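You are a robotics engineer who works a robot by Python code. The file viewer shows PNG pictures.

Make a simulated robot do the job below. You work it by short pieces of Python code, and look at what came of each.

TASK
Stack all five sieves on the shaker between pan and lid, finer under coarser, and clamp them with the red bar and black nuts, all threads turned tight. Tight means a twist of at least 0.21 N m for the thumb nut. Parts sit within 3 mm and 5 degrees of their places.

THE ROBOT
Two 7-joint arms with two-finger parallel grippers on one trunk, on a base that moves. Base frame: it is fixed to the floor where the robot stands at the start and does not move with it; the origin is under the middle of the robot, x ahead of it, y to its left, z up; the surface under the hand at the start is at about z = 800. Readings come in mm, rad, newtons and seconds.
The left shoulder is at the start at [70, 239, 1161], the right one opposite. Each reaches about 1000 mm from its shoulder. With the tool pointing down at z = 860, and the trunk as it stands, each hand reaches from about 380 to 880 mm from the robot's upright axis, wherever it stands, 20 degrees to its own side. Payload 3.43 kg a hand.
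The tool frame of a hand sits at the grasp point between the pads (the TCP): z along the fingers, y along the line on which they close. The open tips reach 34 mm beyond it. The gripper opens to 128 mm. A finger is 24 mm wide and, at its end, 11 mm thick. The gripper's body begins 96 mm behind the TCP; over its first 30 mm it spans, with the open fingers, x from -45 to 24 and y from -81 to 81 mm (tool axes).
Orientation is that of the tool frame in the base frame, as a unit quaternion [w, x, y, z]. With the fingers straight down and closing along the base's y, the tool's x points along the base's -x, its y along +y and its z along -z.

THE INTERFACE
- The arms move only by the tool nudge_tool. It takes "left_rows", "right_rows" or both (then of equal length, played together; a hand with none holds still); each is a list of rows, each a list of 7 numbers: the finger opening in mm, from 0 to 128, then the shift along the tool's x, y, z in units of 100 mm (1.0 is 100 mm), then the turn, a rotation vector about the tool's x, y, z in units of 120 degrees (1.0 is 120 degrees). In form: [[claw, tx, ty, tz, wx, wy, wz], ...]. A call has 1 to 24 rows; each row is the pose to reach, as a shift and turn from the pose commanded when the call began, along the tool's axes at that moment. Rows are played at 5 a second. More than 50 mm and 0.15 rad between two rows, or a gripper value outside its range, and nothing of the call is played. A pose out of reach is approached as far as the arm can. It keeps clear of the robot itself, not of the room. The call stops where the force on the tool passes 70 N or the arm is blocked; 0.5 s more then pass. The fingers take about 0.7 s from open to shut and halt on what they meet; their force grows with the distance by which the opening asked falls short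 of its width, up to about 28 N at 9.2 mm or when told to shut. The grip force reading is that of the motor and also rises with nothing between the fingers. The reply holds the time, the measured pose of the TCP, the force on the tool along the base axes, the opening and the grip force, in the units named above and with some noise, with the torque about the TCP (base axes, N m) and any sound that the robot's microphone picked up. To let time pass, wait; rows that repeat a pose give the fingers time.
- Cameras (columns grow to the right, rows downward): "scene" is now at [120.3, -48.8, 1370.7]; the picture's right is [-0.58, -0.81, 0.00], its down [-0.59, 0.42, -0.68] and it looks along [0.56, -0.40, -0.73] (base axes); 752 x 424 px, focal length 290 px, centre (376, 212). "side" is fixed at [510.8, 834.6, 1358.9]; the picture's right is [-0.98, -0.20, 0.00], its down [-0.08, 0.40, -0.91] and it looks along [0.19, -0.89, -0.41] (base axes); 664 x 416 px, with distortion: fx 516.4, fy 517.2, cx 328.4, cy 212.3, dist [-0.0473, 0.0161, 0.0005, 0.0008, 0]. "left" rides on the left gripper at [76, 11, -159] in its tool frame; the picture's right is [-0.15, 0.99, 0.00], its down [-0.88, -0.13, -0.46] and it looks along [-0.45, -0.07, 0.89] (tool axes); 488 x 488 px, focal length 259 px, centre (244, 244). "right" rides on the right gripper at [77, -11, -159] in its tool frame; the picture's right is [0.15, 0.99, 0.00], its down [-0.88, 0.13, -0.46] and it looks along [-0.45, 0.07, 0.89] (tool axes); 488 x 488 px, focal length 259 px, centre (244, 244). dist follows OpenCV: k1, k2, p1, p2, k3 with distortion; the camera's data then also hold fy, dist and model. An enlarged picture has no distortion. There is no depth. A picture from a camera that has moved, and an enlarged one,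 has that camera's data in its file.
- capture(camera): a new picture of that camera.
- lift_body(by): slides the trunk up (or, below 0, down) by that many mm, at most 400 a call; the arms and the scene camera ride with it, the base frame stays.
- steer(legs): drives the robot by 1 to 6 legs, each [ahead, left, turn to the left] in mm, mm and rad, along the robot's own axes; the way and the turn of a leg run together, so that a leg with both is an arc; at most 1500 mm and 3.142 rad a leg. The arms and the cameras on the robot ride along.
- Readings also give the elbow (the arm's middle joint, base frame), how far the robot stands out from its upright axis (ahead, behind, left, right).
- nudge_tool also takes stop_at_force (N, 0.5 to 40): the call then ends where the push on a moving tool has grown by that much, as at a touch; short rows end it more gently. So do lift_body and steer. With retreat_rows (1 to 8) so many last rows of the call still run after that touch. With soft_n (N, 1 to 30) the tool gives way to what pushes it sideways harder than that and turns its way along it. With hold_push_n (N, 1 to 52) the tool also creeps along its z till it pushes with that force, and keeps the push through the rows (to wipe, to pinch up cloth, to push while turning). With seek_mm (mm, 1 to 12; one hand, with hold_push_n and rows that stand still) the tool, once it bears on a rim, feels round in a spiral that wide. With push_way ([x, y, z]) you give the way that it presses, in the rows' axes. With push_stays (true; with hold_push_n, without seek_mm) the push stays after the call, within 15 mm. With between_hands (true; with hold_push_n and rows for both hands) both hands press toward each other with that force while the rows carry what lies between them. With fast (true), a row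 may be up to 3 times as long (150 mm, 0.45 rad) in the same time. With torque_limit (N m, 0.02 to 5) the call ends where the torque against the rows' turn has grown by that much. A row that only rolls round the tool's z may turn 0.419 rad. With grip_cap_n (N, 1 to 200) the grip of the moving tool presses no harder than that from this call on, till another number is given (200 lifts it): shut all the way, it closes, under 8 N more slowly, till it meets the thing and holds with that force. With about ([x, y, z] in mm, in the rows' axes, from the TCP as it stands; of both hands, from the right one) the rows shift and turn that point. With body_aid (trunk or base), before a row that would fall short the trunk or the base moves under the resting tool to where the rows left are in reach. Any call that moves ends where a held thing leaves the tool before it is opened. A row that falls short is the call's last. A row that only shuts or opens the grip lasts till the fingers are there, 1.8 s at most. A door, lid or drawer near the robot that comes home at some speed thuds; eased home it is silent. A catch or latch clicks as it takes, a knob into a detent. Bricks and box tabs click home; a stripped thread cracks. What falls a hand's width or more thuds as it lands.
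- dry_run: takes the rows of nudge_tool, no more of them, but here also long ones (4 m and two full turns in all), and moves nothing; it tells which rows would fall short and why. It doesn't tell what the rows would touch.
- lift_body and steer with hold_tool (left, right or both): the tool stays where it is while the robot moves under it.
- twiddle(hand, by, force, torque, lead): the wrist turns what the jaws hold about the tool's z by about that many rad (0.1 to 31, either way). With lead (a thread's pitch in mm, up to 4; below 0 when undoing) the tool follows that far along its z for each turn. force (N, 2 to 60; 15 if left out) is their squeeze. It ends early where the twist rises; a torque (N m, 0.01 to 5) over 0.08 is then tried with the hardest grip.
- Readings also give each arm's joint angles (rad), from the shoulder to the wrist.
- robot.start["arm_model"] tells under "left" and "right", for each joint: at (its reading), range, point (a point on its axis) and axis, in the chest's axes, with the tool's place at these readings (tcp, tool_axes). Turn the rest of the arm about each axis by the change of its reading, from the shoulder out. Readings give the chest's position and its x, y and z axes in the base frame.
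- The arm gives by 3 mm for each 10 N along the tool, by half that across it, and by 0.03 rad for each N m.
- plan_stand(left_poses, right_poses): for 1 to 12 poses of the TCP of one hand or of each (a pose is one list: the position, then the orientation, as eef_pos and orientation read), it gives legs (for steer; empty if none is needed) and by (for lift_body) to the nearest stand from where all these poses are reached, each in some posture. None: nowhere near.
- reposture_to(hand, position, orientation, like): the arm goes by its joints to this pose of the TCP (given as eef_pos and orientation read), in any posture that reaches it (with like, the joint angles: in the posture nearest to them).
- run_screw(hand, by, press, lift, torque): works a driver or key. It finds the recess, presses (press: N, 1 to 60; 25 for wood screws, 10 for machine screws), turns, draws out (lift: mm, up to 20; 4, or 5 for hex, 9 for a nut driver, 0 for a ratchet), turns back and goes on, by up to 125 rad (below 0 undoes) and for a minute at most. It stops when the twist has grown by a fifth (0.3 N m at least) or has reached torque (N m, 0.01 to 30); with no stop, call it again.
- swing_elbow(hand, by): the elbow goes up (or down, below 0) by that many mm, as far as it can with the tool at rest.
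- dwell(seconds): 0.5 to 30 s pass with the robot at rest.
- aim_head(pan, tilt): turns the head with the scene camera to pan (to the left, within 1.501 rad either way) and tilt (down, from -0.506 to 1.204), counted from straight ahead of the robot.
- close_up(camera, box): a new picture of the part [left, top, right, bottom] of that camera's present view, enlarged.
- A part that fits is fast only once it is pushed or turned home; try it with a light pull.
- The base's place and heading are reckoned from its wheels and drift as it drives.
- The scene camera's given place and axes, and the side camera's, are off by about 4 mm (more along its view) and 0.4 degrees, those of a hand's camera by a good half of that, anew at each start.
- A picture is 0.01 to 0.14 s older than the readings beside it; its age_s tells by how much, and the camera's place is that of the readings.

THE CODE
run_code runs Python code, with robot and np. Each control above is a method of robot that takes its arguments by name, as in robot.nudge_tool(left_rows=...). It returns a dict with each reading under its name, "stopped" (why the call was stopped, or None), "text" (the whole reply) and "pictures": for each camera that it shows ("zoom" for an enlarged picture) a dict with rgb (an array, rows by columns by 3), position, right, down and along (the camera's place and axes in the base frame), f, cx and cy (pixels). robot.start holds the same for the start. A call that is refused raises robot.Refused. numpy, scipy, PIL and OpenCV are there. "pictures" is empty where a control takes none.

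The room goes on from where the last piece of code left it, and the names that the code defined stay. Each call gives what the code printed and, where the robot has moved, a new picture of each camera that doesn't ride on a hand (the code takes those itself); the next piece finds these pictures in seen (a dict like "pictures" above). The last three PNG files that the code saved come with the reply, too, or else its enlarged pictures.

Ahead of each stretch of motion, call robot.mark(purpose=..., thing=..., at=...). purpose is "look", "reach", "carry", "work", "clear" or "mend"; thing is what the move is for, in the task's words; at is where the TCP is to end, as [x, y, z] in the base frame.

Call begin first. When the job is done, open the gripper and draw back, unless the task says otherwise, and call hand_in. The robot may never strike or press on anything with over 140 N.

Request:
begin()

```text
The code runs in /workdir/runs/start0.
clock: 0.0
left_eef_pos: [518.1, 69.6, 1269.0]
left_orientation: [0.001, 0.0, 1.0, 0.0]
left_contact_force: [0.5, 0.0, -0.3]
left_wrist_torque: [0.01, -0.03, 0.01]
left_grip_width: 128.1
left_finger_force: 0.1
left_joint angles: [2.021, 0.358, -1.244, 1.588, -1.098, 2.009, -1.731]
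left_elbow: [436.5, 361.9, 1349.8]
right_eef_pos: [437.9, -413.5, 1187.7]
right_orientation: [-0.001, 0.0, 1.0, 0.0]
right_contact_force: [0.7, -0.1, 0.1]
right_wrist_torque: [-0.01, -0.01, 0.03]
right_grip_width: 128.1
right_finger_force: 0.1
right_joint angles: [-0.159, 2.192, 0.464, 1.974, -0.909, 1.545, -2.548]
right_elbow: [141.4, -578.1, 1414.6]
trunk travel left (down, up): [-641.0, 299.0]
robot x, y, heading: [-1.2, 0.6, -0.003]
stands out: [564.0, 299.0, 438.0, 669.0]
chest position: [3.4, -1.5, 1160.4]
chest axes: [[1.0, 0.0, -0.0033], [0.0, 1.0, 0.0012], [0.0033, -0.0012, 1.0]]
head pan, tilt: [-0.621, 0.813]
at 0 s; pictures: scene, side
```

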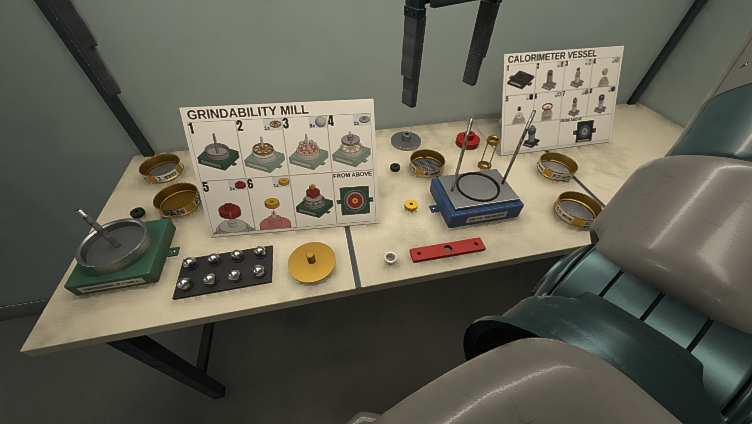

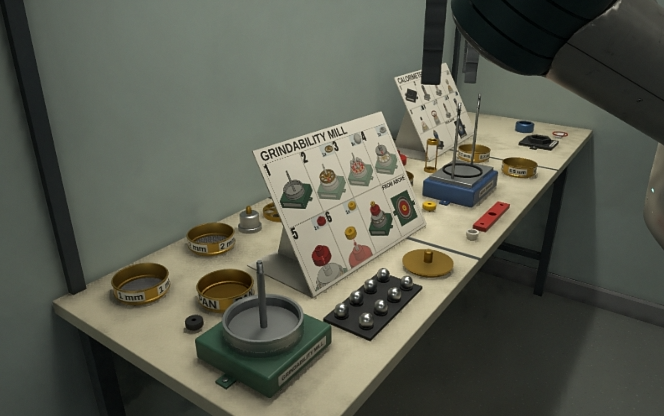

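```python
from PIL import Image
import cv2, json
print({k:(v if k not in('pictures',) else list(v.keys())) for k,v in robot.start.items() if k!='text'})
def sv(p,name):
    Image.fromarray(p['rgb']).save(name)
def cu(cam,box,name=None):
    r=robot.close_up(camera=cam,box=box)
    p=r['pictures']['zoom']
    if name: sv(p,name)
    return p
a=cu('scene',[376,100,626,280],'a.png')
b=cu('side',[90,180,340,350],'b.png')
c=cu('side',[390,90,610,260],'c.png')
print({k:v for k,v in a.items() if k!='rgb'},a['rgb'].shape)
```

```text
{'stopped': None, 'clock': 0.0, 'left_eef_pos': [518.1, 69.6, 1269.0], 'left_orientation': [0.001, 0.0, 1.0, 0.0], 'left_contact_force': [0.5, 0.0, -0.3], 'left_wrist_torque': [0.01, -0.03, 0.01], 'left_grip_width': 128.1, 'left_finger_force': 0.1, 'left_joint angles': [2.021, 0.358, -1.244, 1.588, -1.098, 2.009, -1.731], 'left_elbow': [436.5, 361.9, 1349.8], 'right_eef_pos': [437.9, -413.5, 1187.7], 'right_orientation': [-0.001, 0.0, 1.0, 0.0], 'right_contact_force': [0.7, -0.1, 0.1], 'right_wrist_torque': [-0.01, -0.01, 0.03], 'right_grip_width': 128.1, 'right_finger_force': 0.1, 'right_joint angles': [-0.159, 2.192, 0.464, 1.974, -0.909, 1.545, -2.548], 'right_elbow': [141.4, -578.1, 1414.6], 'trunk travel left (down, up)': [-641.0, 299.0], 'robot x, y, heading': [-1.2, 0.6, -0.003], 'stands out': [564.0, 299.0, 438.0, 669.0], 'chest position': [3.4, -1.5, 1160.4], 'chest axes': [[1.0, 0.0, -0.0033], [0.0, 1.0, 0.0012], [0.0033, -0.0012, 1.0]], 'head pan, tilt': [-0.621, 0.813], 'pictures': ['scene', 'right', 'left', 'side'], 'arm_model': {'left': {'at': [2.02039, 0.35814, -1.24494, 1.58842, -1.09781, 2.00922, -1.73189], 'range': [[-1.15192, 2.96706], [-0.40143, 2.56563], [-2.56563, 2.56563], [0.03491, 2.51327], [-2.86234, 2.86234], [-2.00713, 2.00713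], [-3.00197, 3.00197]], 'point': [[66.1, 164.7, 0.4], [66.1, 240.9, 0.3], [174.4, 286.0, 52.9], [432.1, 362.3, 189.8], [475.1, 277.1, 249.4], [508.0, 72.8, 347.1], [508.4, 72.7, 292.2]], 'axis': [[0.0, -1.0, 0.0012], [-0.4376, 0.0011, 0.8992], [-0.8421, -0.3511, -0.4094], [0.5154, -0.3008, -0.8024], [-0.1437, 0.8928, -0.4269], [0.9868, 0.1616, 0.0056], [-0.006, 0.0018, 1.0]], 'slides': [False, False, False, False, False, False, False], 'tcp': [509.4, 72.4, 111.2], 'tool_axes': [[-1.0, -0.0011, -0.006], [-0.0011, 1.0, -0.0018], [0.006, -0.0018, -1.0]]}, 'right': {'at': [-0.15917, 2.19283, 0.46513, 1.97309, -0.90967, 1.54462, -2.54888], 'range': [[-1.15192, 2.96706], [-0.40143, 2.56563], [-2.56563, 2.56563], [0.03491, 2.51327], [-2.86234, 2.86234], [-2.00713, 2.00713], [-3.00197, 3.00197]], 'point': [[66.1, -161.8, 0.8], [66.1, -238.0, 0.9], [77.8, -342.3, 75.0], [135.5, -577.3, 255.2], [239.6, -538.2, 272.9], [429.3, -410.3, 267.8], [429.6, -410.4, 212.8]], 'axis': [[0.0, -1.0, 0.0012], [-0.9879, 0.0002, 0.1551], [0.0904, -0.8119, 0.5767], [-0.3304, 0.5218, 0.7865], [0.8291, 0.5587, -0.0224], [-0.5589, 0.8292, -0.0043], [0.0056, -0.0014, -1.0]], 'slides': [False, False, False, False, False, False, False], 'tcp': [430.7, -410.6, 31.8], 'tool_axes': [[-1.0, -0.0004, -0.0056], [-0.0004, 1.0, -0.0014], [0.0056, -0.0014, -1.0]]}}}
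{'position': array([ 120.3,  -48.8, 1370.7]), 'right': array([-0.5821, -0.8131,  0.0009]), 'down': array([-0.5933,  0.424 , -0.6842]), 'along': array([ 0.5559, -0.3989, -0.7293]), 'f': 682.2, 'cx': 81.6, 'cy': 263.8, 'age_s': 0.034} (424, 752, 3)
at 0 s; pictures: a.png, b.png, c.png
```

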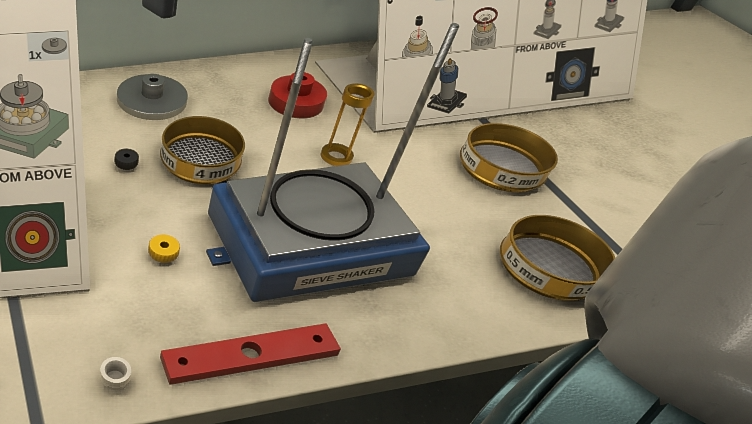

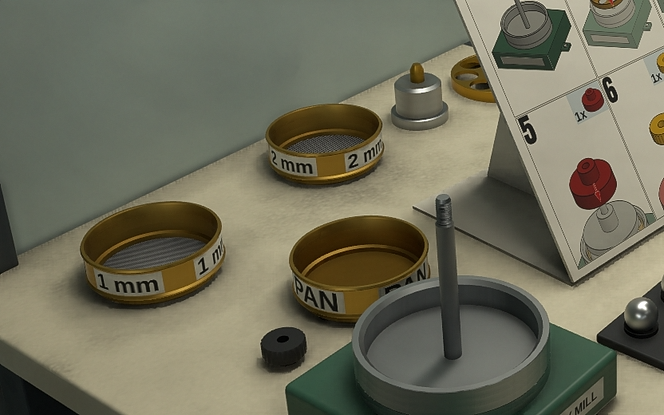

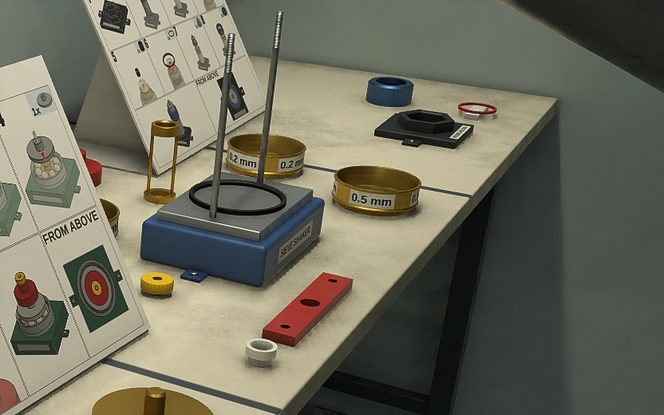

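```python
def cap(cam,name=None):
    r=robot.capture(camera=cam)
    p=r['pictures'][cam]
    if name: sv(p,name)
    return p
L0=cap('left','a.png'); R0=cap('right','b.png')
S0=cap('scene'); D0=cap('side')
for p in (L0,R0,S0,D0): print({k:v for k,v in p.items() if k!='rgb'})
c=cu('scene',[50,130,350,300],'c.png')
```

```text
{'position': array([ 442.5,   81. , 1427.2]), 'right': array([1.452e-01, 9.894e-01, 2.000e-04]), 'down': array([ 0.8809, -0.1294,  0.4554]), 'along': array([ 0.4505, -0.066 , -0.8903]), 'f': 258.7, 'cx': 244.0, 'cy': 244.0, 'age_s': 0.017}
{'position': array([ 361.7, -425.5, 1349.5]), 'right': array([-0.1466,  0.9892,  0.0013]), 'down': array([0.8802, 0.1298, 0.4566]), 'along': array([ 0.4515,  0.068 , -0.8897]), 'f': 258.7, 'cx': 244.0, 'cy': 244.0, 'age_s': 0.017}
{'position': array([ 120.3,  -48.8, 1370.7]), 'right': array([-0.5821, -0.8131,  0.0009]), 'down': array([-0.5933,  0.424 , -0.6842]), 'along': array([ 0.5559, -0.3989, -0.7293]), 'f': 289.6, 'cx': 376.0, 'cy': 212.0, 'age_s': 0.034}
{'position': array([ 510.8,  834.6, 1358.9]), 'right': array([-0.979 , -0.2038,  0.    ]), 'down': array([-0.0836,  0.4013, -0.9121]), 'along': array([ 0.1859, -0.893 , -0.4099]), 'f': 516.4, 'cx': 328.4, 'cy': 212.3, 'fy': 517.2, 'dist': array([-0.0473,  0.0161,  0.0005,  0.0008,  0.    ]), 'model': 'radial', 'age_s': 0.031}
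at 0 s; pictures: a.png, b.png, c.png
```

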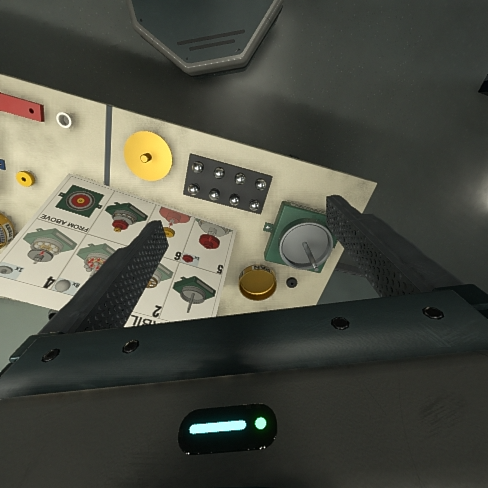

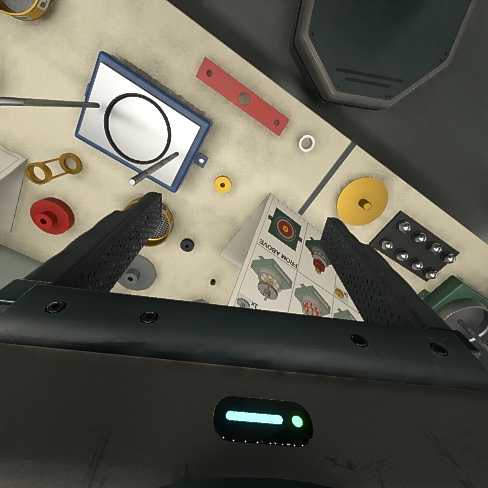

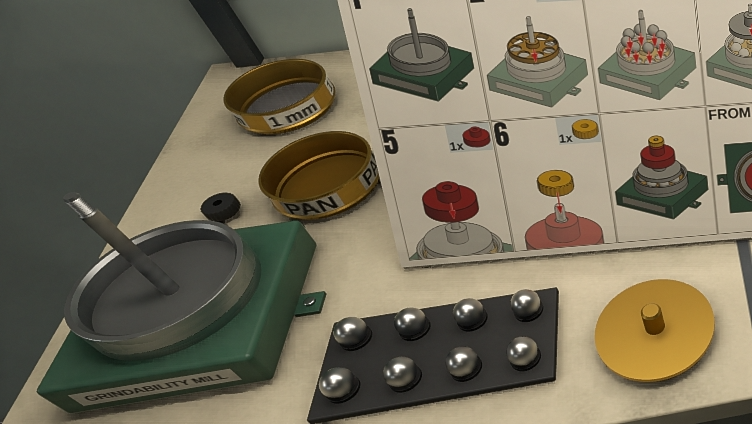

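```python
from scipy.spatial.transform import Rotation as Rot
from scipy.optimize import least_squares
np.set_printoptions(precision=1,suppress=True,linewidth=160)
def ray(p,u,v):
    if 'dist' in p and p.get('dist') is not None:
        K=np.array([[p['f'],0,p['cx']],[0,p['fy'],p['cy']],[0,0,1]])
        x,y=cv2.undistortPoints(np.array([[[u,v]]],float),K,np.array(p['dist'],float))[0,0]
    else:
        x=(u-p['cx'])/p['f']; y=(v-p['cy'])/p['f']
    d=x*np.array(p['right'])+y*np.array(p['down'])+np.array(p['along'])
    return np.array(p['position'],float),d/np.linalg.norm(d)
def onz(p,u,v,z):
    o,d=ray(p,u,v); return o+d*(z-o[2])/d[2]
def proj(p,P):
    P=np.atleast_2d(np.array(P,float))-np.array(p['position'])
    x=P@np.array(p['right']);y=P@np.array(p['down']);z=P@np.array(p['along'])
    x=x/z;y=y/z
    if p.get('dist') is not None:
        k1,k2,p1,p2,k3=p['dist'];r2=x*x+y*y;s=1+k1*r2+k2*r2*r2+k3*r2**3
        x,y=x*s+2*p1*x*y+p2*(r2+2*x*x),y*s+p1*(r2+2*y*y)+2*p2*x*y
    return np.stack([x*p['f']+p['cx'],y*p.get('fy',p['f'])+p['cy']],-1)
def tri(*obs):
    A=np.zeros((3,3));b=np.zeros(3);rs=[ray(*o) for o in obs]
    for o,d in rs:
        M=np.eye(3)-np.outer(d,d);A+=M;b+=M@o
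    P=np.linalg.solve(A,b)
    return P,[round(float(np.linalg.norm(np.cross(P-o,d))),1) for o,d in rs]
print('white ring',tri((S0,390,257),(R0,306,143),(L0,64,120),(D0,472.5,232)))
print('yellow',tri((S0,410.5,203.5),(R0,223,184),(L0,23,178),(D0,429,204)))
print('lidknob',tri((S0,310,255),(R0,368,207),(L0,144,158),(D0,429,251)))
print('nut1',tri((S0,137,211),(L0,292,283),(D0,194,319)))
print('nut2',tri((S0,395,166),(R0,186,245)))
print('rodA top',tri((S0,472,118),(R0,131,182),(D0,460,103)))
print('rodA base',tri((S0,452,191),(R0,177,154),(D0,454,175)))
print('rodB base',tri((S0,503,183),(R0,97,105),(D0,473,163)))
print('rodB top',tri((S0,534,111),(D0,479,95)))
print('barh',tri((S0,447.5,249),(R0,244,98),(D0,492,214)))
for n,(u,v) in dict(e1=(22,352),e2=(358,289),e3=(585,247),b1=(135,156),b2=(640,104)).items(): print(n,onz(S0,u,v,800))
```

```text
white ring (array([ 401.8, -296.5,  821.2]), [5.6, 5.0, 1.2, 1.5])
yellow (array([ 504.7, -445.3,  821.4]), [6.5, 6.0, 2.0, 1.4])
lidknob (array([ 499.4, -145.6,  841.2]), [3.0, 1.8, 1.3, 1.7])
nut1 (array([893.5, 154. , 823.3]), [4.6, 2.1, 3.0])
nut2 (array([ 660.7, -514.8,  815.8]), [6.1, 6.1])
rodA top (array([ 448.9, -532.8, 1070.4]), [4.7, 3.7, 1.7])
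rodA base (array([ 446.1, -526.9,  874.2]), [6.5, 4.5, 2.9])
rodB base (array([ 389.9, -658.6,  871.1]), [5.8, 4.5, 1.8])
rodB top (array([ 393.4, -655.8, 1070.6]), [0.4, 0.4])
barh (array([ 345.2, -424.4,  814.9]), [5.9, 5.8, 0.6])
e1 [647.7 381.4 800. ]
e2 [ 392.3 -196.4  800. ]
e3 [ 165.4 -706.1  800. ]
b1 [1223.1  138.1  800. ]
b2 [  417.5 -1614.1   800. ]
at 0 s; pictures: none, as the robot has not moved
```

```python
Z={}
Z['d_pan']=cu('side',[165,255,275,340],'a.png')
Z['d_1']=cu('side',[95,250,205,320],'b.png')
Z['d_05']=cu('side',[450,130,560,200],'c.png')
```

```text
at 0 s; pictures: a.png, b.png, c.png
```

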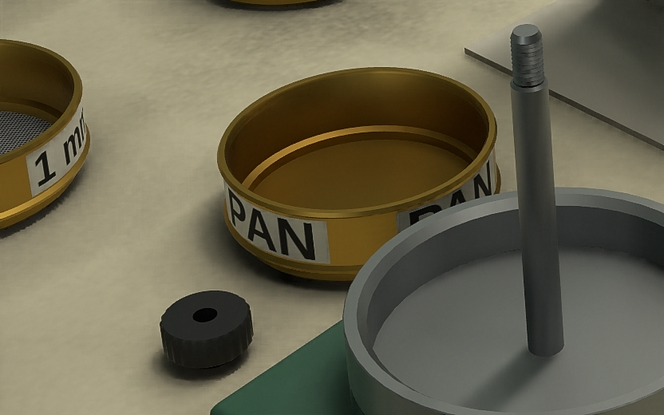

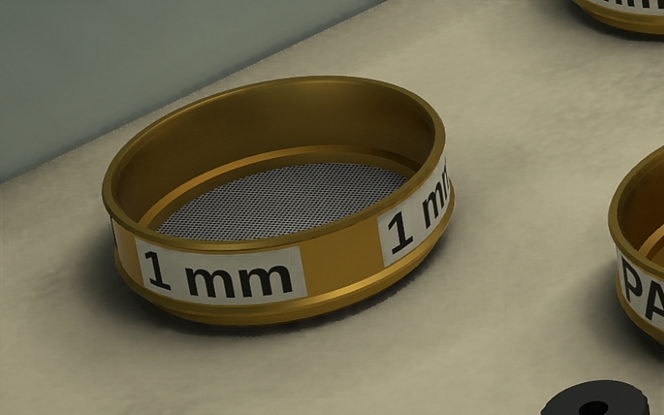

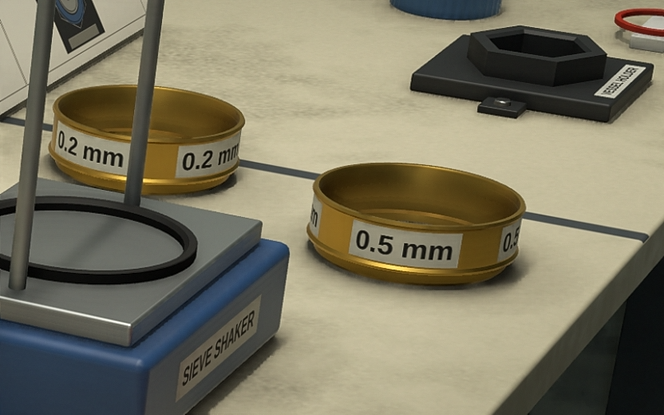

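```python
Z['r_sh']=cu('right',[60,40,230,210],'a.png')
Z['d_lid']=cu('side',[385,215,495,285],'b.png')
Z['s_rod']=cu('scene',[440,100,566,171],'c.png')
```

```text
at 0 s; pictures: a.png, b.png, c.png
```

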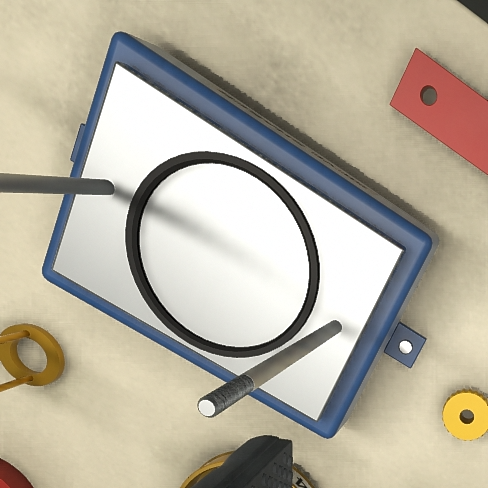

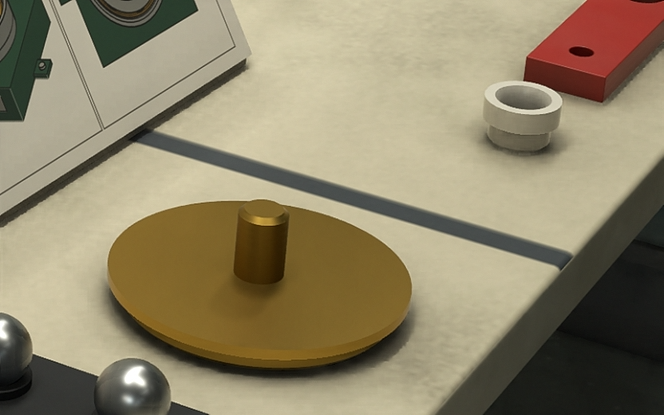

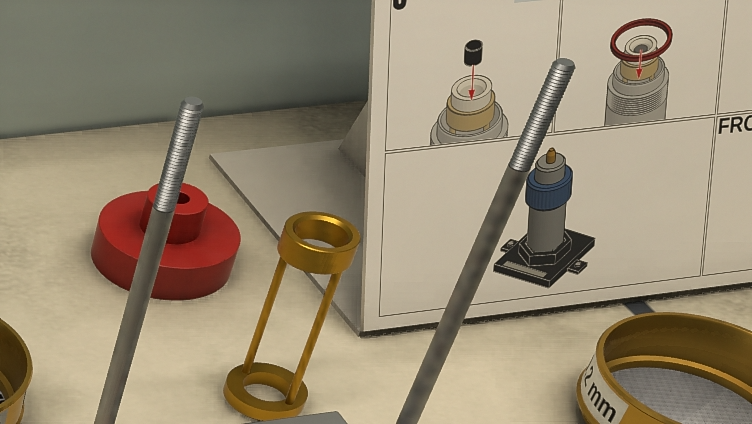

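```python
SIZE={'scene':(752,424),'side':(664,416),'left':(488,488),'right':(488,488)}
def zoom_at(cam,P,base=None,k=6,uv=None):
    if base is None: base=cap(cam)
    u,v=proj(base,P)[0] if uv is None else uv
    W,H=SIZE[cam]; w,h=W/k,H/k
    if not(0<=u<W and 0<=v<H): return None
    l=min(max(u-w/2,0),W-w); t=min(max(v-h/2,0),H-h)
    return cu(cam,[int(round(l)),int(round(t)),int(round(l+w)),int(round(t+h))])
def crop(p,u,v,s,sc=1):
    l=int(round(u-s/2));t=int(round(v-s/2))
    im=Image.fromarray(p['rgb']).crop((l,t,l+s,t+s))
    q=dict(p)
    if sc!=1: im=im.resize((int(s*sc),int(s*sc)),Image.BICUBIC)
    q['rgb']=np.array(im);q['cx']=(p['cx']-l)*sc;q['cy']=(p['cy']-t)*sc;q['f']=p['f']*sc
    if 'fy' in q and q['fy']: q['fy']=p['fy']*sc
    return q
def montage(tiles,ncol,name):
    s=max(t['rgb'].shape[0] for t in tiles if t is not None)
    nr=(len(tiles)+ncol-1)//ncol
    M=np.zeros((nr*s,ncol*s,3),np.uint8)
    for i,t in enumerate(tiles):
        if t is not None: M[i//ncol*s:i//ncol*s+s,i%ncol*s:i%ncol*s+s]=t['rgb']
    Image.fromarray(M).save(name)
    return dict(tiles=tiles,ncol=ncol,s=s)
def mpick(M,u,v):
    s=M['s'];t=M['tiles'][int(v//s)*M['ncol']+int(u//s)]
    return (t,u%s,v%s)
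B0={'scene':S0,'side':D0,'left':L0,'right':R0}
def feats(pts,name,cams=('scene','side','left','right'),s=200,B=None):
    T=[]
    for P in pts:
        for c in cams:
            z=zoom_at(c,P,B[c] if B else None)
            if z is None: T.append(None);continue
            z['cam']=c
            u,v=proj(z,P)[0]; T.append(crop(z,u,v,s))
    return montage(T,len(cams),name)
M1=feats([[401.8,-296.5,821],[504.7,-445.3,821],[499.4,-145.6,841],[893.5,154,823]],'a.png',B=B0)
M2=feats([[660.7,-514.8,816],[448.9,-532.8,1070],[393.4,-655.8,1070],[372,-358,815]],'b.png',B=B0)
M3=feats([onz(S0,272,245,808),onz(S0,272,281,808),onz(S0,173,296,808),onz(S0,183,258,808)],'c.png',B=B0)
print({k:v for k,v in Z['d_pan'].items() if k!='rgb'})
```

```text
{'position': array([ 510.8,  834.6, 1358.9]), 'right': array([-1. , -0.2,  0. ]), 'down': array([-0.1,  0.4, -0.9]), 'along': array([ 0.2, -0.9, -0.4]), 'f': 2498.6, 'cx': 859.7, 'cy': -206.6, 'age_s': 0.031}
at 0 s; pictures: a.png, b.png, c.png
```

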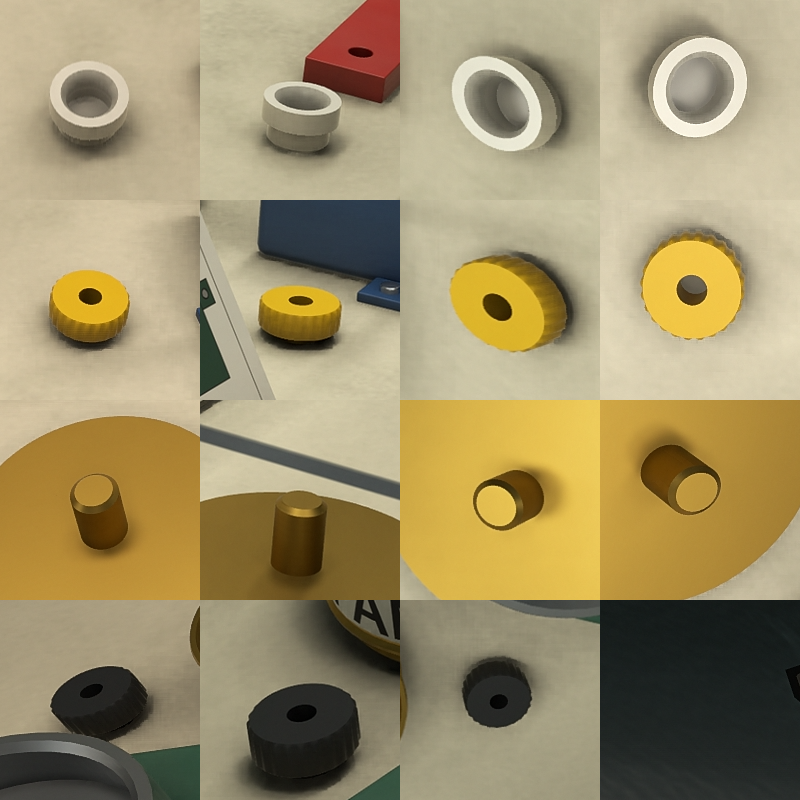

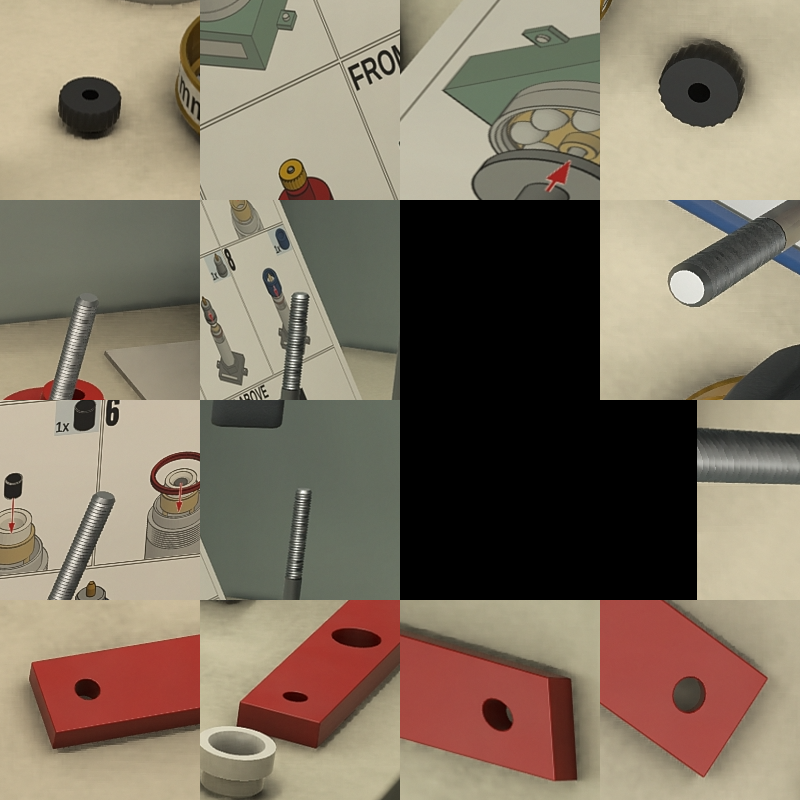

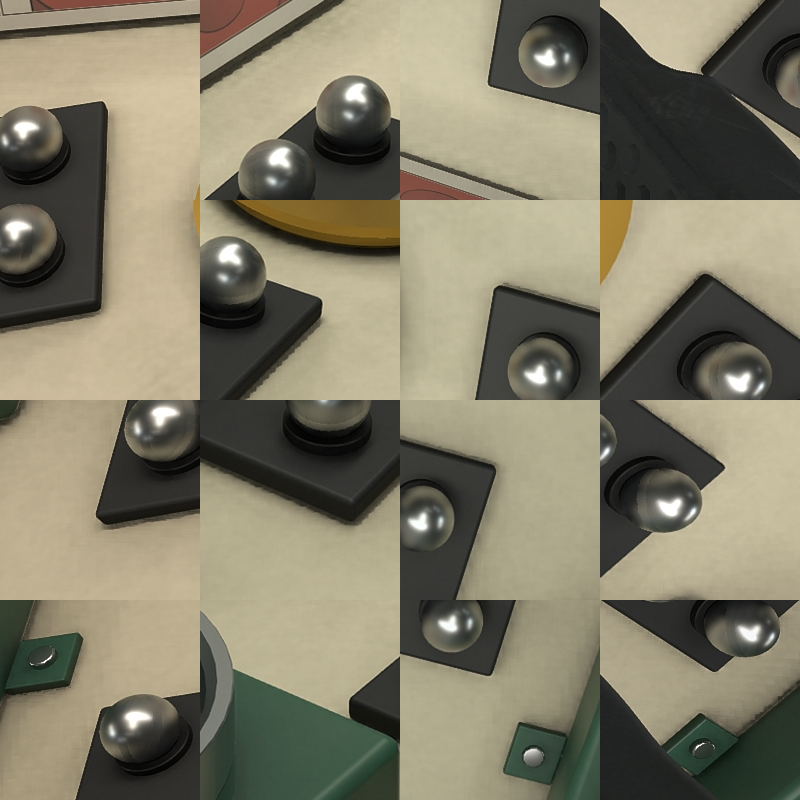

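```python
np.set_printoptions(precision=3,suppress=True,linewidth=160)
rs=[robot.capture(camera='right') for i in range(8)]
print(rs[0].keys())
print(np.array([np.r_[r['pictures']['right']['position'],r['pictures']['right']['along']] for r in rs]))
print(rs[0]['text'])
mill=tri((S0,80,211),(D0,260,263),(L0,317,269))[0];print(mill)
c1=tri((S0,180,108),(D0,251,146))[0];c2=tri((S0,374,99),(D0,387,111))[0];print(c1,c2)
M4=feats([mill,c1,c2,[345.2,-424.4,815]],'a.png',B=B0)
M5=feats([onz(S0,477,244,815),onz(R0,200,126,872),onz(R0,101,62,872),onz(R0,171,186,872)],'b.png',B=B0)
```

```text
dict_keys(['stopped', 'text', 'taken', 'pictures'])
[[ 361.7   -425.5   1349.5      0.452    0.068   -0.89 ]
 [ 361.7   -425.5   1349.5      0.452    0.068   -0.89 ]
 [ 361.7   -425.5   1349.5      0.452    0.068   -0.89 ]
 [ 361.7   -425.5   1349.5      0.452    0.068   -0.89 ]
 [ 361.7   -425.5   1349.5      0.452    0.068   -0.89 ]
 [ 361.7   -425.5   1349.5      0.452    0.068   -0.89 ]
 [ 361.7   -425.5   1349.5      0.452    0.068   -0.89 ]
 [ 361.7   -425.5   1349.5      0.452    0.068   -0.89 ]]
taken
[752.656 188.618 970.199]
[ 842.498  -49.752 1072.992] [ 625.056 -405.397 1073.331]
at 0 s; pictures: a.png, b.png
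```

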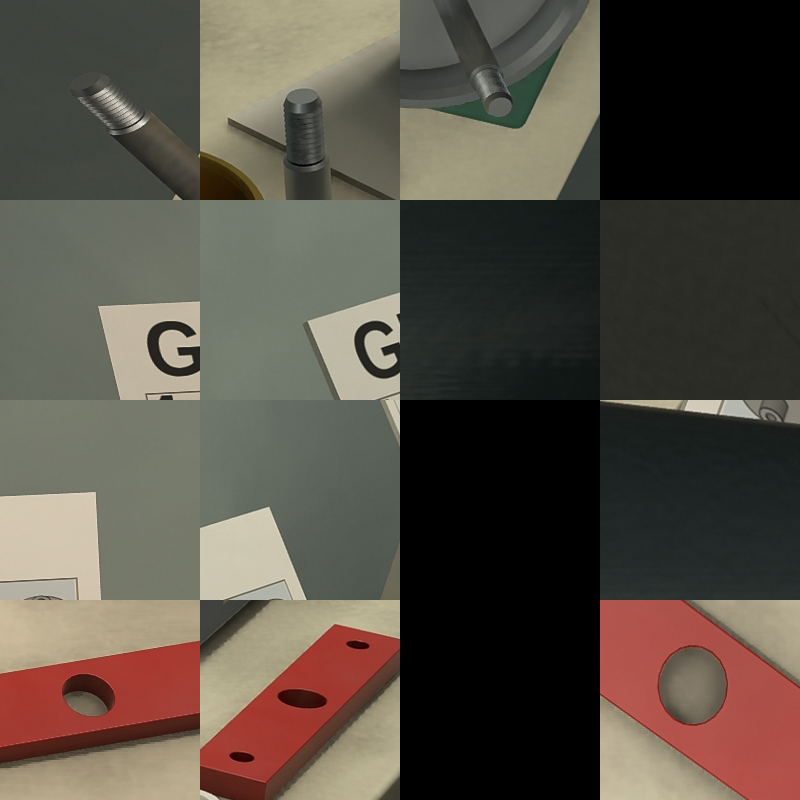

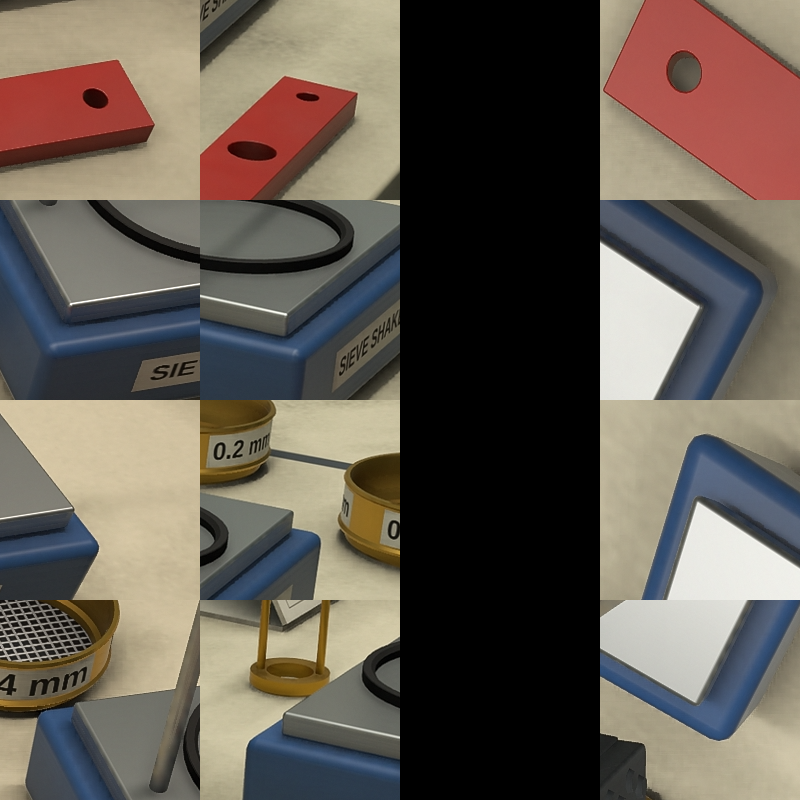

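```python
OBS={
'white':[mpick(M1,89.5,94),mpick(M1,302,98),mpick(M1,497,104),mpick(M1,700,87)],
'yellow':[mpick(M1,90.3,296.3),mpick(M1,300.5,300.5),mpick(M1,497,307),mpick(M1,692,290)],
'knob':[mpick(M1,94,491),mpick(M1,301.5,499.5),mpick(M1,497,505.5),mpick(M1,697,493)],
'nut1':[mpick(M1,91.5,691),mpick(M1,301,713),mpick(M1,498.5,701.5)],
'nut2':[mpick(M2,90.3,95),mpick(M2,699.3,92.7)],
'rodA':[mpick(M2,87.5,300),mpick(M2,301,294.5),mpick(M2,687,288)],
'rodB':[mpick(M2,105,497.5),mpick(M2,304,490.5)],
'barA':[mpick(M2,87.5,689),mpick(M2,295,696.5),mpick(M2,498,714.5),mpick(M2,689,694.5)],
'barc1':[mpick(M2,32,662),mpick(M2,240,703),mpick(M2,555,780),mpick(M2,704,776.5)],
'barc2':[mpick(M2,53,732),mpick(M2,319,725),mpick(M2,551,677),mpick(M2,766,679)],
'tray2':[mpick(M3,101,305),mpick(M3,322,299),mpick(M3,496,287),mpick(M3,707,275)],
'tray3':[mpick(M3,96,516),mpick(M3,354,502),mpick(M3,496,467),mpick(M3,725,468)],
'mscrew':[mpick(M3,41,655),mpick(M3,534,757),mpick(M3,704.5,748)],
'mill':[mpick(M4,88,81),mpick(M4,302,96),mpick(M4,500.5,107.5)],
'c1':[mpick(M4,98.5,306.5),mpick(M4,309,322)],
'c2':[mpick(M4,95.5,492),mpick(M4,269,507)],
'barM':[mpick(M4,88.5,695),mpick(M4,302,698.5),mpick(M4,692.5,685.5)],
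'barB':[mpick(M5,95.5,98),mpick(M5,307.5,97),mpick(M5,684,71.5)],
'barc3':[mpick(M5,118,60.5),mpick(M5,285,76),mpick(M5,603.5,90)],
'pl1':[mpick(M5,71,305),mpick(M5,287,315),mpick(M5,701,306)],
'pl2':[mpick(M5,74,509),mpick(M5,293,511),mpick(M5,697,499)],
'pl3':[mpick(M5,74,703),mpick(M5,284,715),mpick(M5,697,704)],
}
# camera correction: rotvec (cam frame), translation (cam frame)
CORR={c:np.zeros(6) for c in SIZE}
def corr(p,c=None):
    if c is None: c=CORR[p['cam']]
    Rm=np.stack([p['right'],p['down'],p['along']],1)
    q=dict(p);R2=Rm@Rot.from_rotvec(c[:3]).as_matrix()
    q['right'],q['down'],q['along']=R2.T;q['position']=np.array(p['position'])+Rm@c[3:]
    return q
names=list(OBS);cams=list(SIZE)
X0=np.array([tri(*OBS[n])[0] for n in names])
PRI={'scene':np.r_[[.005]*3,3,3,5],'side':np.r_[[.005]*3,3,3,5],'left':np.r_[[.003]*3,1.7,1.7,2.5],'right':np.r_[[.003]*3,1.7,1.7,2.5]}
def res(x):
    C=x[:24].reshape(4,6);X=x[24:].reshape(-1,3);r=[]
    for n,P in zip(names,X):
        for p,u,v in OBS[n]:
            r+=list((proj(corr(p,C[cams.index(p['cam'])]),P)[0]-[u,v])/(1.5 if n[:2] in('tr','pl') else .7))
    for i,c in enumerate(cams): r+=list(C[i]/PRI[c])
    D=dict(zip(names,X))
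    for grp in (['nut1','nut2'],['rodA','rodB'],['barA','barc1','barc2','barM','barB','barc3'],['pl1','pl2','pl3'],['tray2','tray3'],['c1','c2']):
        zs=np.array([D[g][2] for g in grp]);r+=list((zs-zs.mean())/.15)
    return np.array(r)
s=least_squares(res,np.r_[np.zeros(24),X0.ravel()],x_scale='jac')
print(np.sqrt(np.mean(s.fun**2)),np.abs(s.fun).max())
C=s.x[:24].reshape(4,6);PT=dict(zip(names,s.x[24:].reshape(-1,3)))
for c,v in zip(cams,C): CORR[c]=v;print(c,v[:3]*57.3,v[3:])
for n in names: print(n,PT[n].round(1))
nn=np.linalg.norm
print(nn(PT['rodA']-PT['rodB']),nn(PT['barA']-PT['barB']),nn(PT['barc1']-PT['barc2']),nn(PT['barc1']-PT['barc3']),nn(PT['pl1']-PT['pl2']),nn(PT['pl1']-PT['pl3']))
```

```text
0.6844637720913918 2.76148799687588
scene [-0.18   0.505 -0.301] [-0.882  0.438 -4.85 ]
side [-0.074 -0.069  0.147] [-0.15  -0.568 -3.848]
left [0.087 0.106 0.085] [-1.31  -0.64  -0.094]
right [-0.132 -0.126 -0.079] [0.209 0.762 1.839]
white [ 401.  -298.2  818.9]
yellow [ 505.4 -449.3  817.3]
knob [ 499.8 -147.7  838.2]
nut1 [896.8 154.3 817. ]
nut2 [ 659.7 -515.9  817.1]
rodA [ 448.9 -534.6 1070.5]
rodB [ 391.1 -667.3 1070.4]
barA [ 374.  -362.2  811.6]
barc1 [ 396.5 -352.7  811.5]
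barc2 [ 366.2 -338.7  811.3]
tray2 [506.7 -53.8 806.5]
tray3 [586.6 129.4 806.7]
mscrew [716.4 103.9 808.5]
mill [754.  188.4 970.5]
c1 [ 841.5  -48.8 1066.3]
c2 [ 639.7 -418.1 1066.3]
barM [ 344.5 -428.1  811.6]
barB [ 315.1 -494.1  811.6]
barc3 [ 323.  -517.   811.5]
pl1 [ 399.2 -496.6  861.3]
pl2 [ 329.5 -656.3  861.3]
pl3 [ 511.4 -544.9  861.3]
144.7489065174532 144.45218735458542 33.3582952032939 180.02648517556497 174.27256498168578 122.14808622006012
at 0 s; pictures: none, as the robot has not moved
```

```python
def cap(cam,name=None):
    p=robot.capture(camera=cam)['pictures'][cam];p['cam']=cam
    if name: sv(p,name)
    return p
for c in B0: B0[c]['cam']=c
BC={c:corr(B0[c]) for c in B0}
g={'pan':onz(BC['side'],226,284,833),'s1':onz(BC['side'],140,277,833),'s2':onz(BC['side'],211,233,833),
   's4':onz(BC['scene'],427.5,160,833),'s02':onz(BC['scene'],558,162,833),'s05':onz(BC['scene'],580,204,833)}
print(g)
def feats2(lst,name,ncol,s=400,k=6):
    T=[]
    for c,P in lst:
        z=zoom_at(c,P,corr(cap(c)),k=k)
        if z is None: T.append(None);continue
        z['cam']=c
        u,v=proj(corr(z),P)[0]; T.append(crop(z,u,v,s))
    return montage(T,ncol,name)
M6=feats2([('scene',g['pan']),('side',g['pan']),('left',g['pan']),('scene',g['s1']),('side',g['s1']),('side',g['s2'])],'a.png',3)
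M7=feats2([('scene',g['s4']),('scene',g['s02']),('side',g['s02']),('right',g['s4']),('scene',g['s05']),('side',g['s05'])],'b.png',3)
lidc=[499.8,-147.7,813]
M8=feats2([('scene',lidc),('side',lidc),('left',lidc),('right',lidc),('scene',[420,-601,865]),('side',[420,-601,865])],'c.png',3)
```

```text
{'pan': array([874.321,  55.836, 833.   ]), 's1': array([1050.133,   66.661,  833.   ]), 's2': array([ 990.968, -142.093,  833.   ]), 's4': array([ 610.191, -602.648,  833.   ]), 's02': array([ 372.15 , -926.356,  833.   ]), 's05': array([ 236.166, -804.345,  833.   ])}
at 0 s; pictures: a.png, b.png, c.png
```

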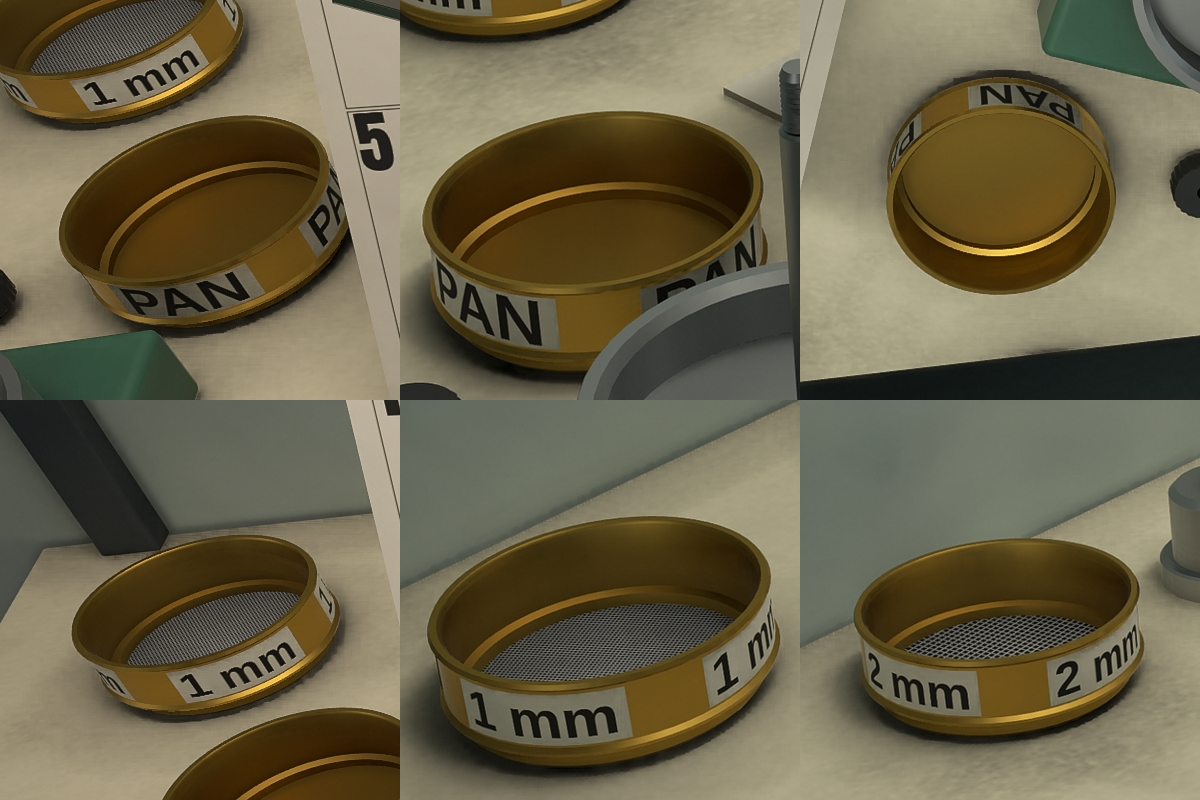

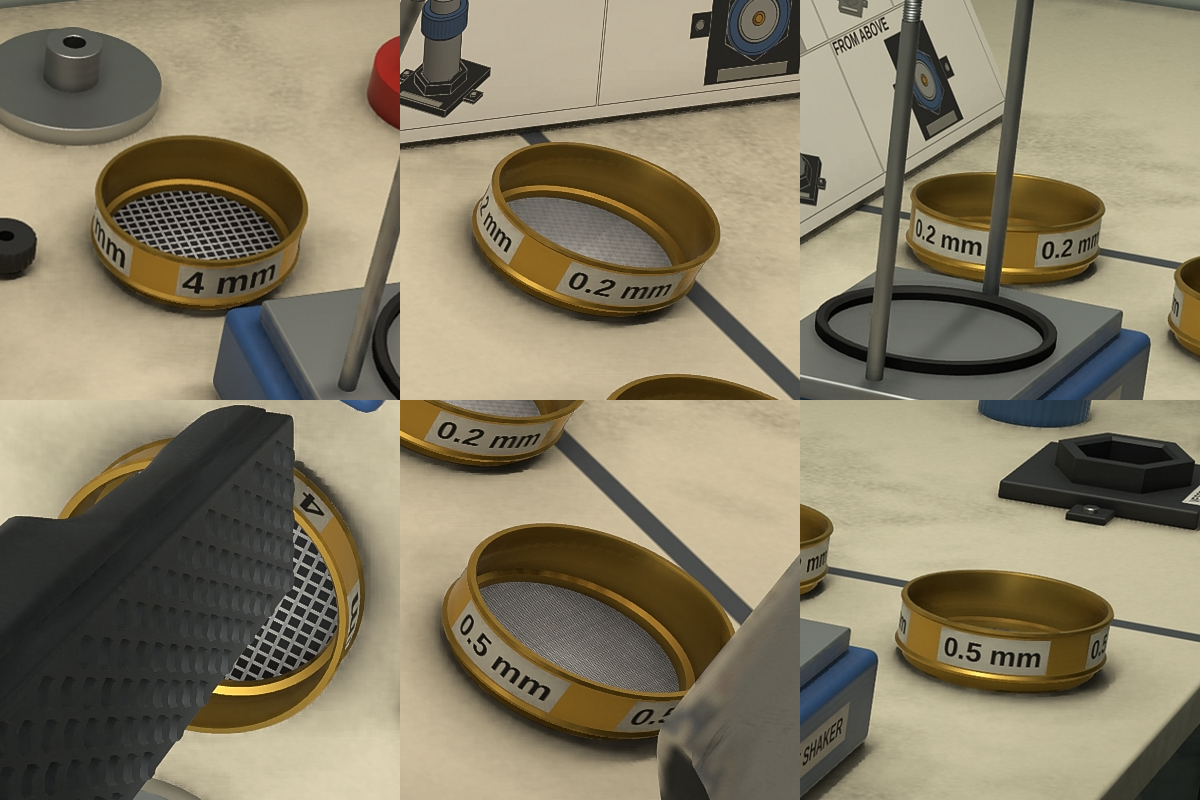

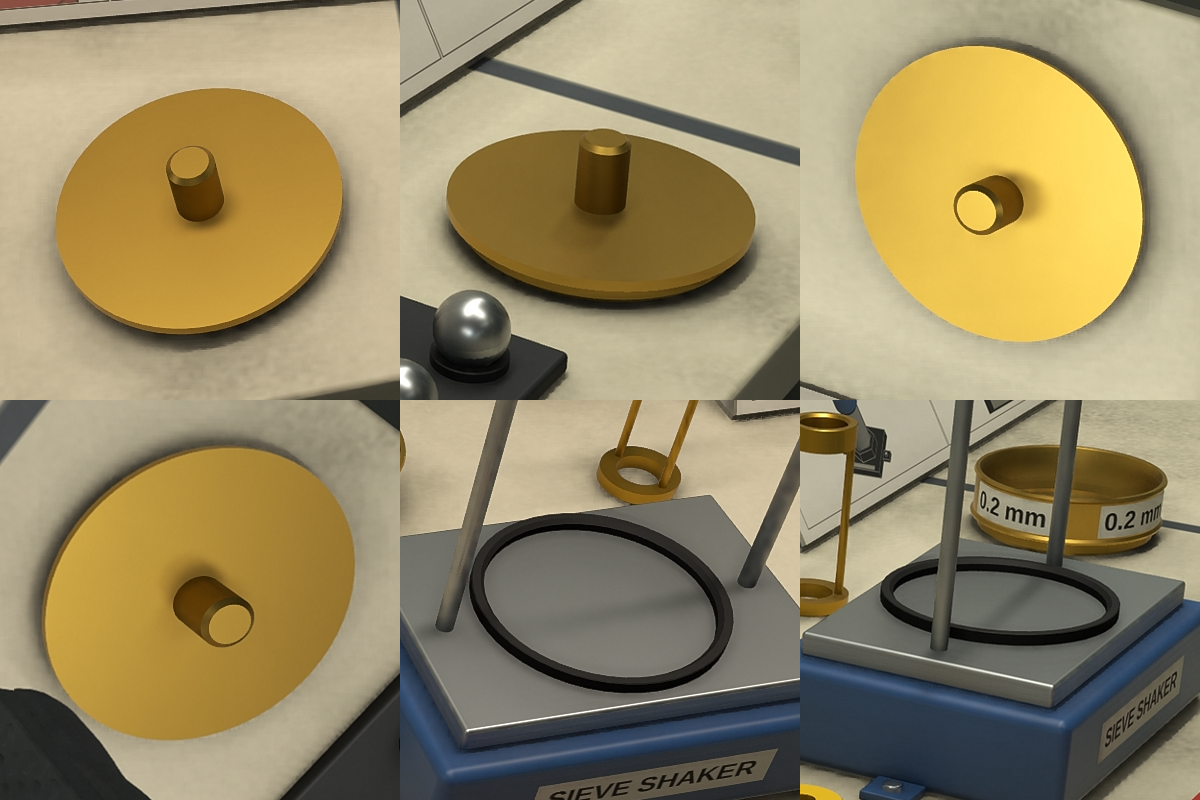

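```python
from scipy import ndimage as ndi
def circ(c,r,a):
    a=np.atleast_1d(a);return np.stack([c[0]+r*np.cos(a),c[1]+r*np.sin(a),np.full(len(a),c[2])],1)
def chan(p,kind):
    I=p['rgb'].astype(float)
    if kind=='gold': G=(I[...,0]-I[...,2])/(I[...,0]+I[...,2]+10)*255
    elif kind=='red': G=(I[...,0]-I[...,1])/(I[...,0]+I[...,1]+10)*255
    elif kind=='log': G=np.log(I.mean(2)+8)*60
    else: G=I.mean(2)
    return ndi.gaussian_filter(G,.7)
def edges(p,c,r,ang,kind='gold',sign=-1,w=8,thr=4):
    # sign: gradient sign going outward
    G=chan(p,kind);H,W=G.shape
    uv=proj(p,circ(c,r,ang));t=proj(p,circ(c,r,ang+.01))-uv;t/=nn(t,axis=1)[:,None]
    n=np.stack([t[:,1],-t[:,0]],1);o=proj(p,circ(c,r+1,ang))-uv;n*=np.sign((n*o).sum(1))[:,None]
    ss=np.arange(-w,w+.01,.25);out=[]
    for a,b in zip(uv,n):
        q=a+ss[:,None]*b
        if q.min()<1 or q[:,0].max()>W-2 or q[:,1].max()>H-2: continue
        v=ndi.map_coordinates(G,[q[:,1]-.5,q[:,0]-.5],order=1)
        d=ndi.gaussian_filter1d(v,3,order=1)*4
        d=d*sign if sign else np.abs(d)
        i=d.argmax()
        if d[i]>thr and 1<i<len(ss)-2: out.append(q[i])
    return np.array(out).reshape(-1,2)
def onzN(p,uv,z):
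    uv=np.atleast_2d(uv)
    d=((uv[:,0]-p['cx'])/p['f'])[:,None]*p['right']+((uv[:,1]-p['cy'])/p['f'])[:,None]*p['down']+p['along']
    o=np.array(p['position']);return o+d*((z-o[2])/d[:,2])[:,None]
def cres(p,uv,c,r):
    P=onzN(p,uv,c[2]);a=np.arctan2(P[:,1]-c[1],P[:,0]-c[0])
    m=proj(p,circ(c,r,a));t=proj(p,circ(c,r,a+.01))-m;t/=nn(t,axis=1)[:,None]
    return (uv-m)[:,0]*t[:,1]-(uv-m)[:,1]*t[:,0]
def far(p,c,half=85,n=60,near=False):
    a0=np.arctan2(c[1]-p['position'][1],c[0]-p['position'][0])+(np.pi if near else 0)
    return a0+np.radians(np.linspace(-half,half,n))
def draw(p,circs=(),pts=(),sc=1):
    im=np.ascontiguousarray(cv2.resize(p['rgb'],None,fx=sc,fy=sc,interpolation=cv2.INTER_CUBIC))
    cols=[(0,255,0),(255,0,255),(0,255,255),(255,60,60),(80,120,255),(255,255,255)]
    for i,(c,r) in enumerate(circs):
        for u,v in proj(p,circ(c,r,np.linspace(0,2*np.pi,90)))*sc:
            if 0<=u<im.shape[1] and 0<=v<im.shape[0]: im[int(v),int(u)]=cols[i%6]
    for u,v in pts: cv2.circle(im,(int(u*sc),int(v*sc)),1,(255,0,0),-1)
    return dict(rgb=im)
V={'pan':M6['tiles'][0:3],'s1':M6['tiles'][3:5],'s2':M6['tiles'][5:6],'s4':M7['tiles'][0:1],'s02':M7['tiles'][1:3],'s05':M7['tiles'][4:6]}
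V={k:[corr(t) for t in v] for k,v in V.items()}
ks=list(V);x=np.r_[833,50,np.array([g[k][:2] for k in ks]).ravel()]
for w in (14,6,3):
    E={k:[edges(p,[*x[2+2*i:4+2*i],x[0]],x[1],far(p,x[2+2*i:4+2*i],95),w=w,thr=10) for p in V[k]] for i,k in enumerate(ks)}
    f=lambda x:np.concatenate([cres(p,e,[*x[2+2*i:4+2*i],x[0]],x[1]) for i,k in enumerate(ks) for p,e in zip(V[k],E[k])])
    s=least_squares(f,x,loss='cauchy');x=s.x
print(x[:2],np.median(np.abs(s.fun)))
for i,k in enumerate(ks): PT[k]=np.r_[x[2+2*i:4+2*i],x[0]];print(k,PT[k])
RS=x[1];ZS=x[0]
T=[draw(p,[(PT[k],RS),(PT[k],RS-3),(PT[k]-[0,0,26],RS),(PT[k]-[0,0,32],RS-4)],sc=1.5) for k in ('pan','s1','s05') for p in V[k]][1:]
montage(T,3,'a.png');
```

```text
[834.797  53.606] 0.26297795013702246
pan [875.822  56.384 834.797]
s1 [1048.938   67.789  834.797]
s2 [ 991.029 -139.816  834.797]
s4 [ 609.975 -603.017  834.797]
s02 [ 368.005 -922.32   834.797]
s05 [ 233.613 -798.178  834.797]
at 0 s; pictures: a.png
```

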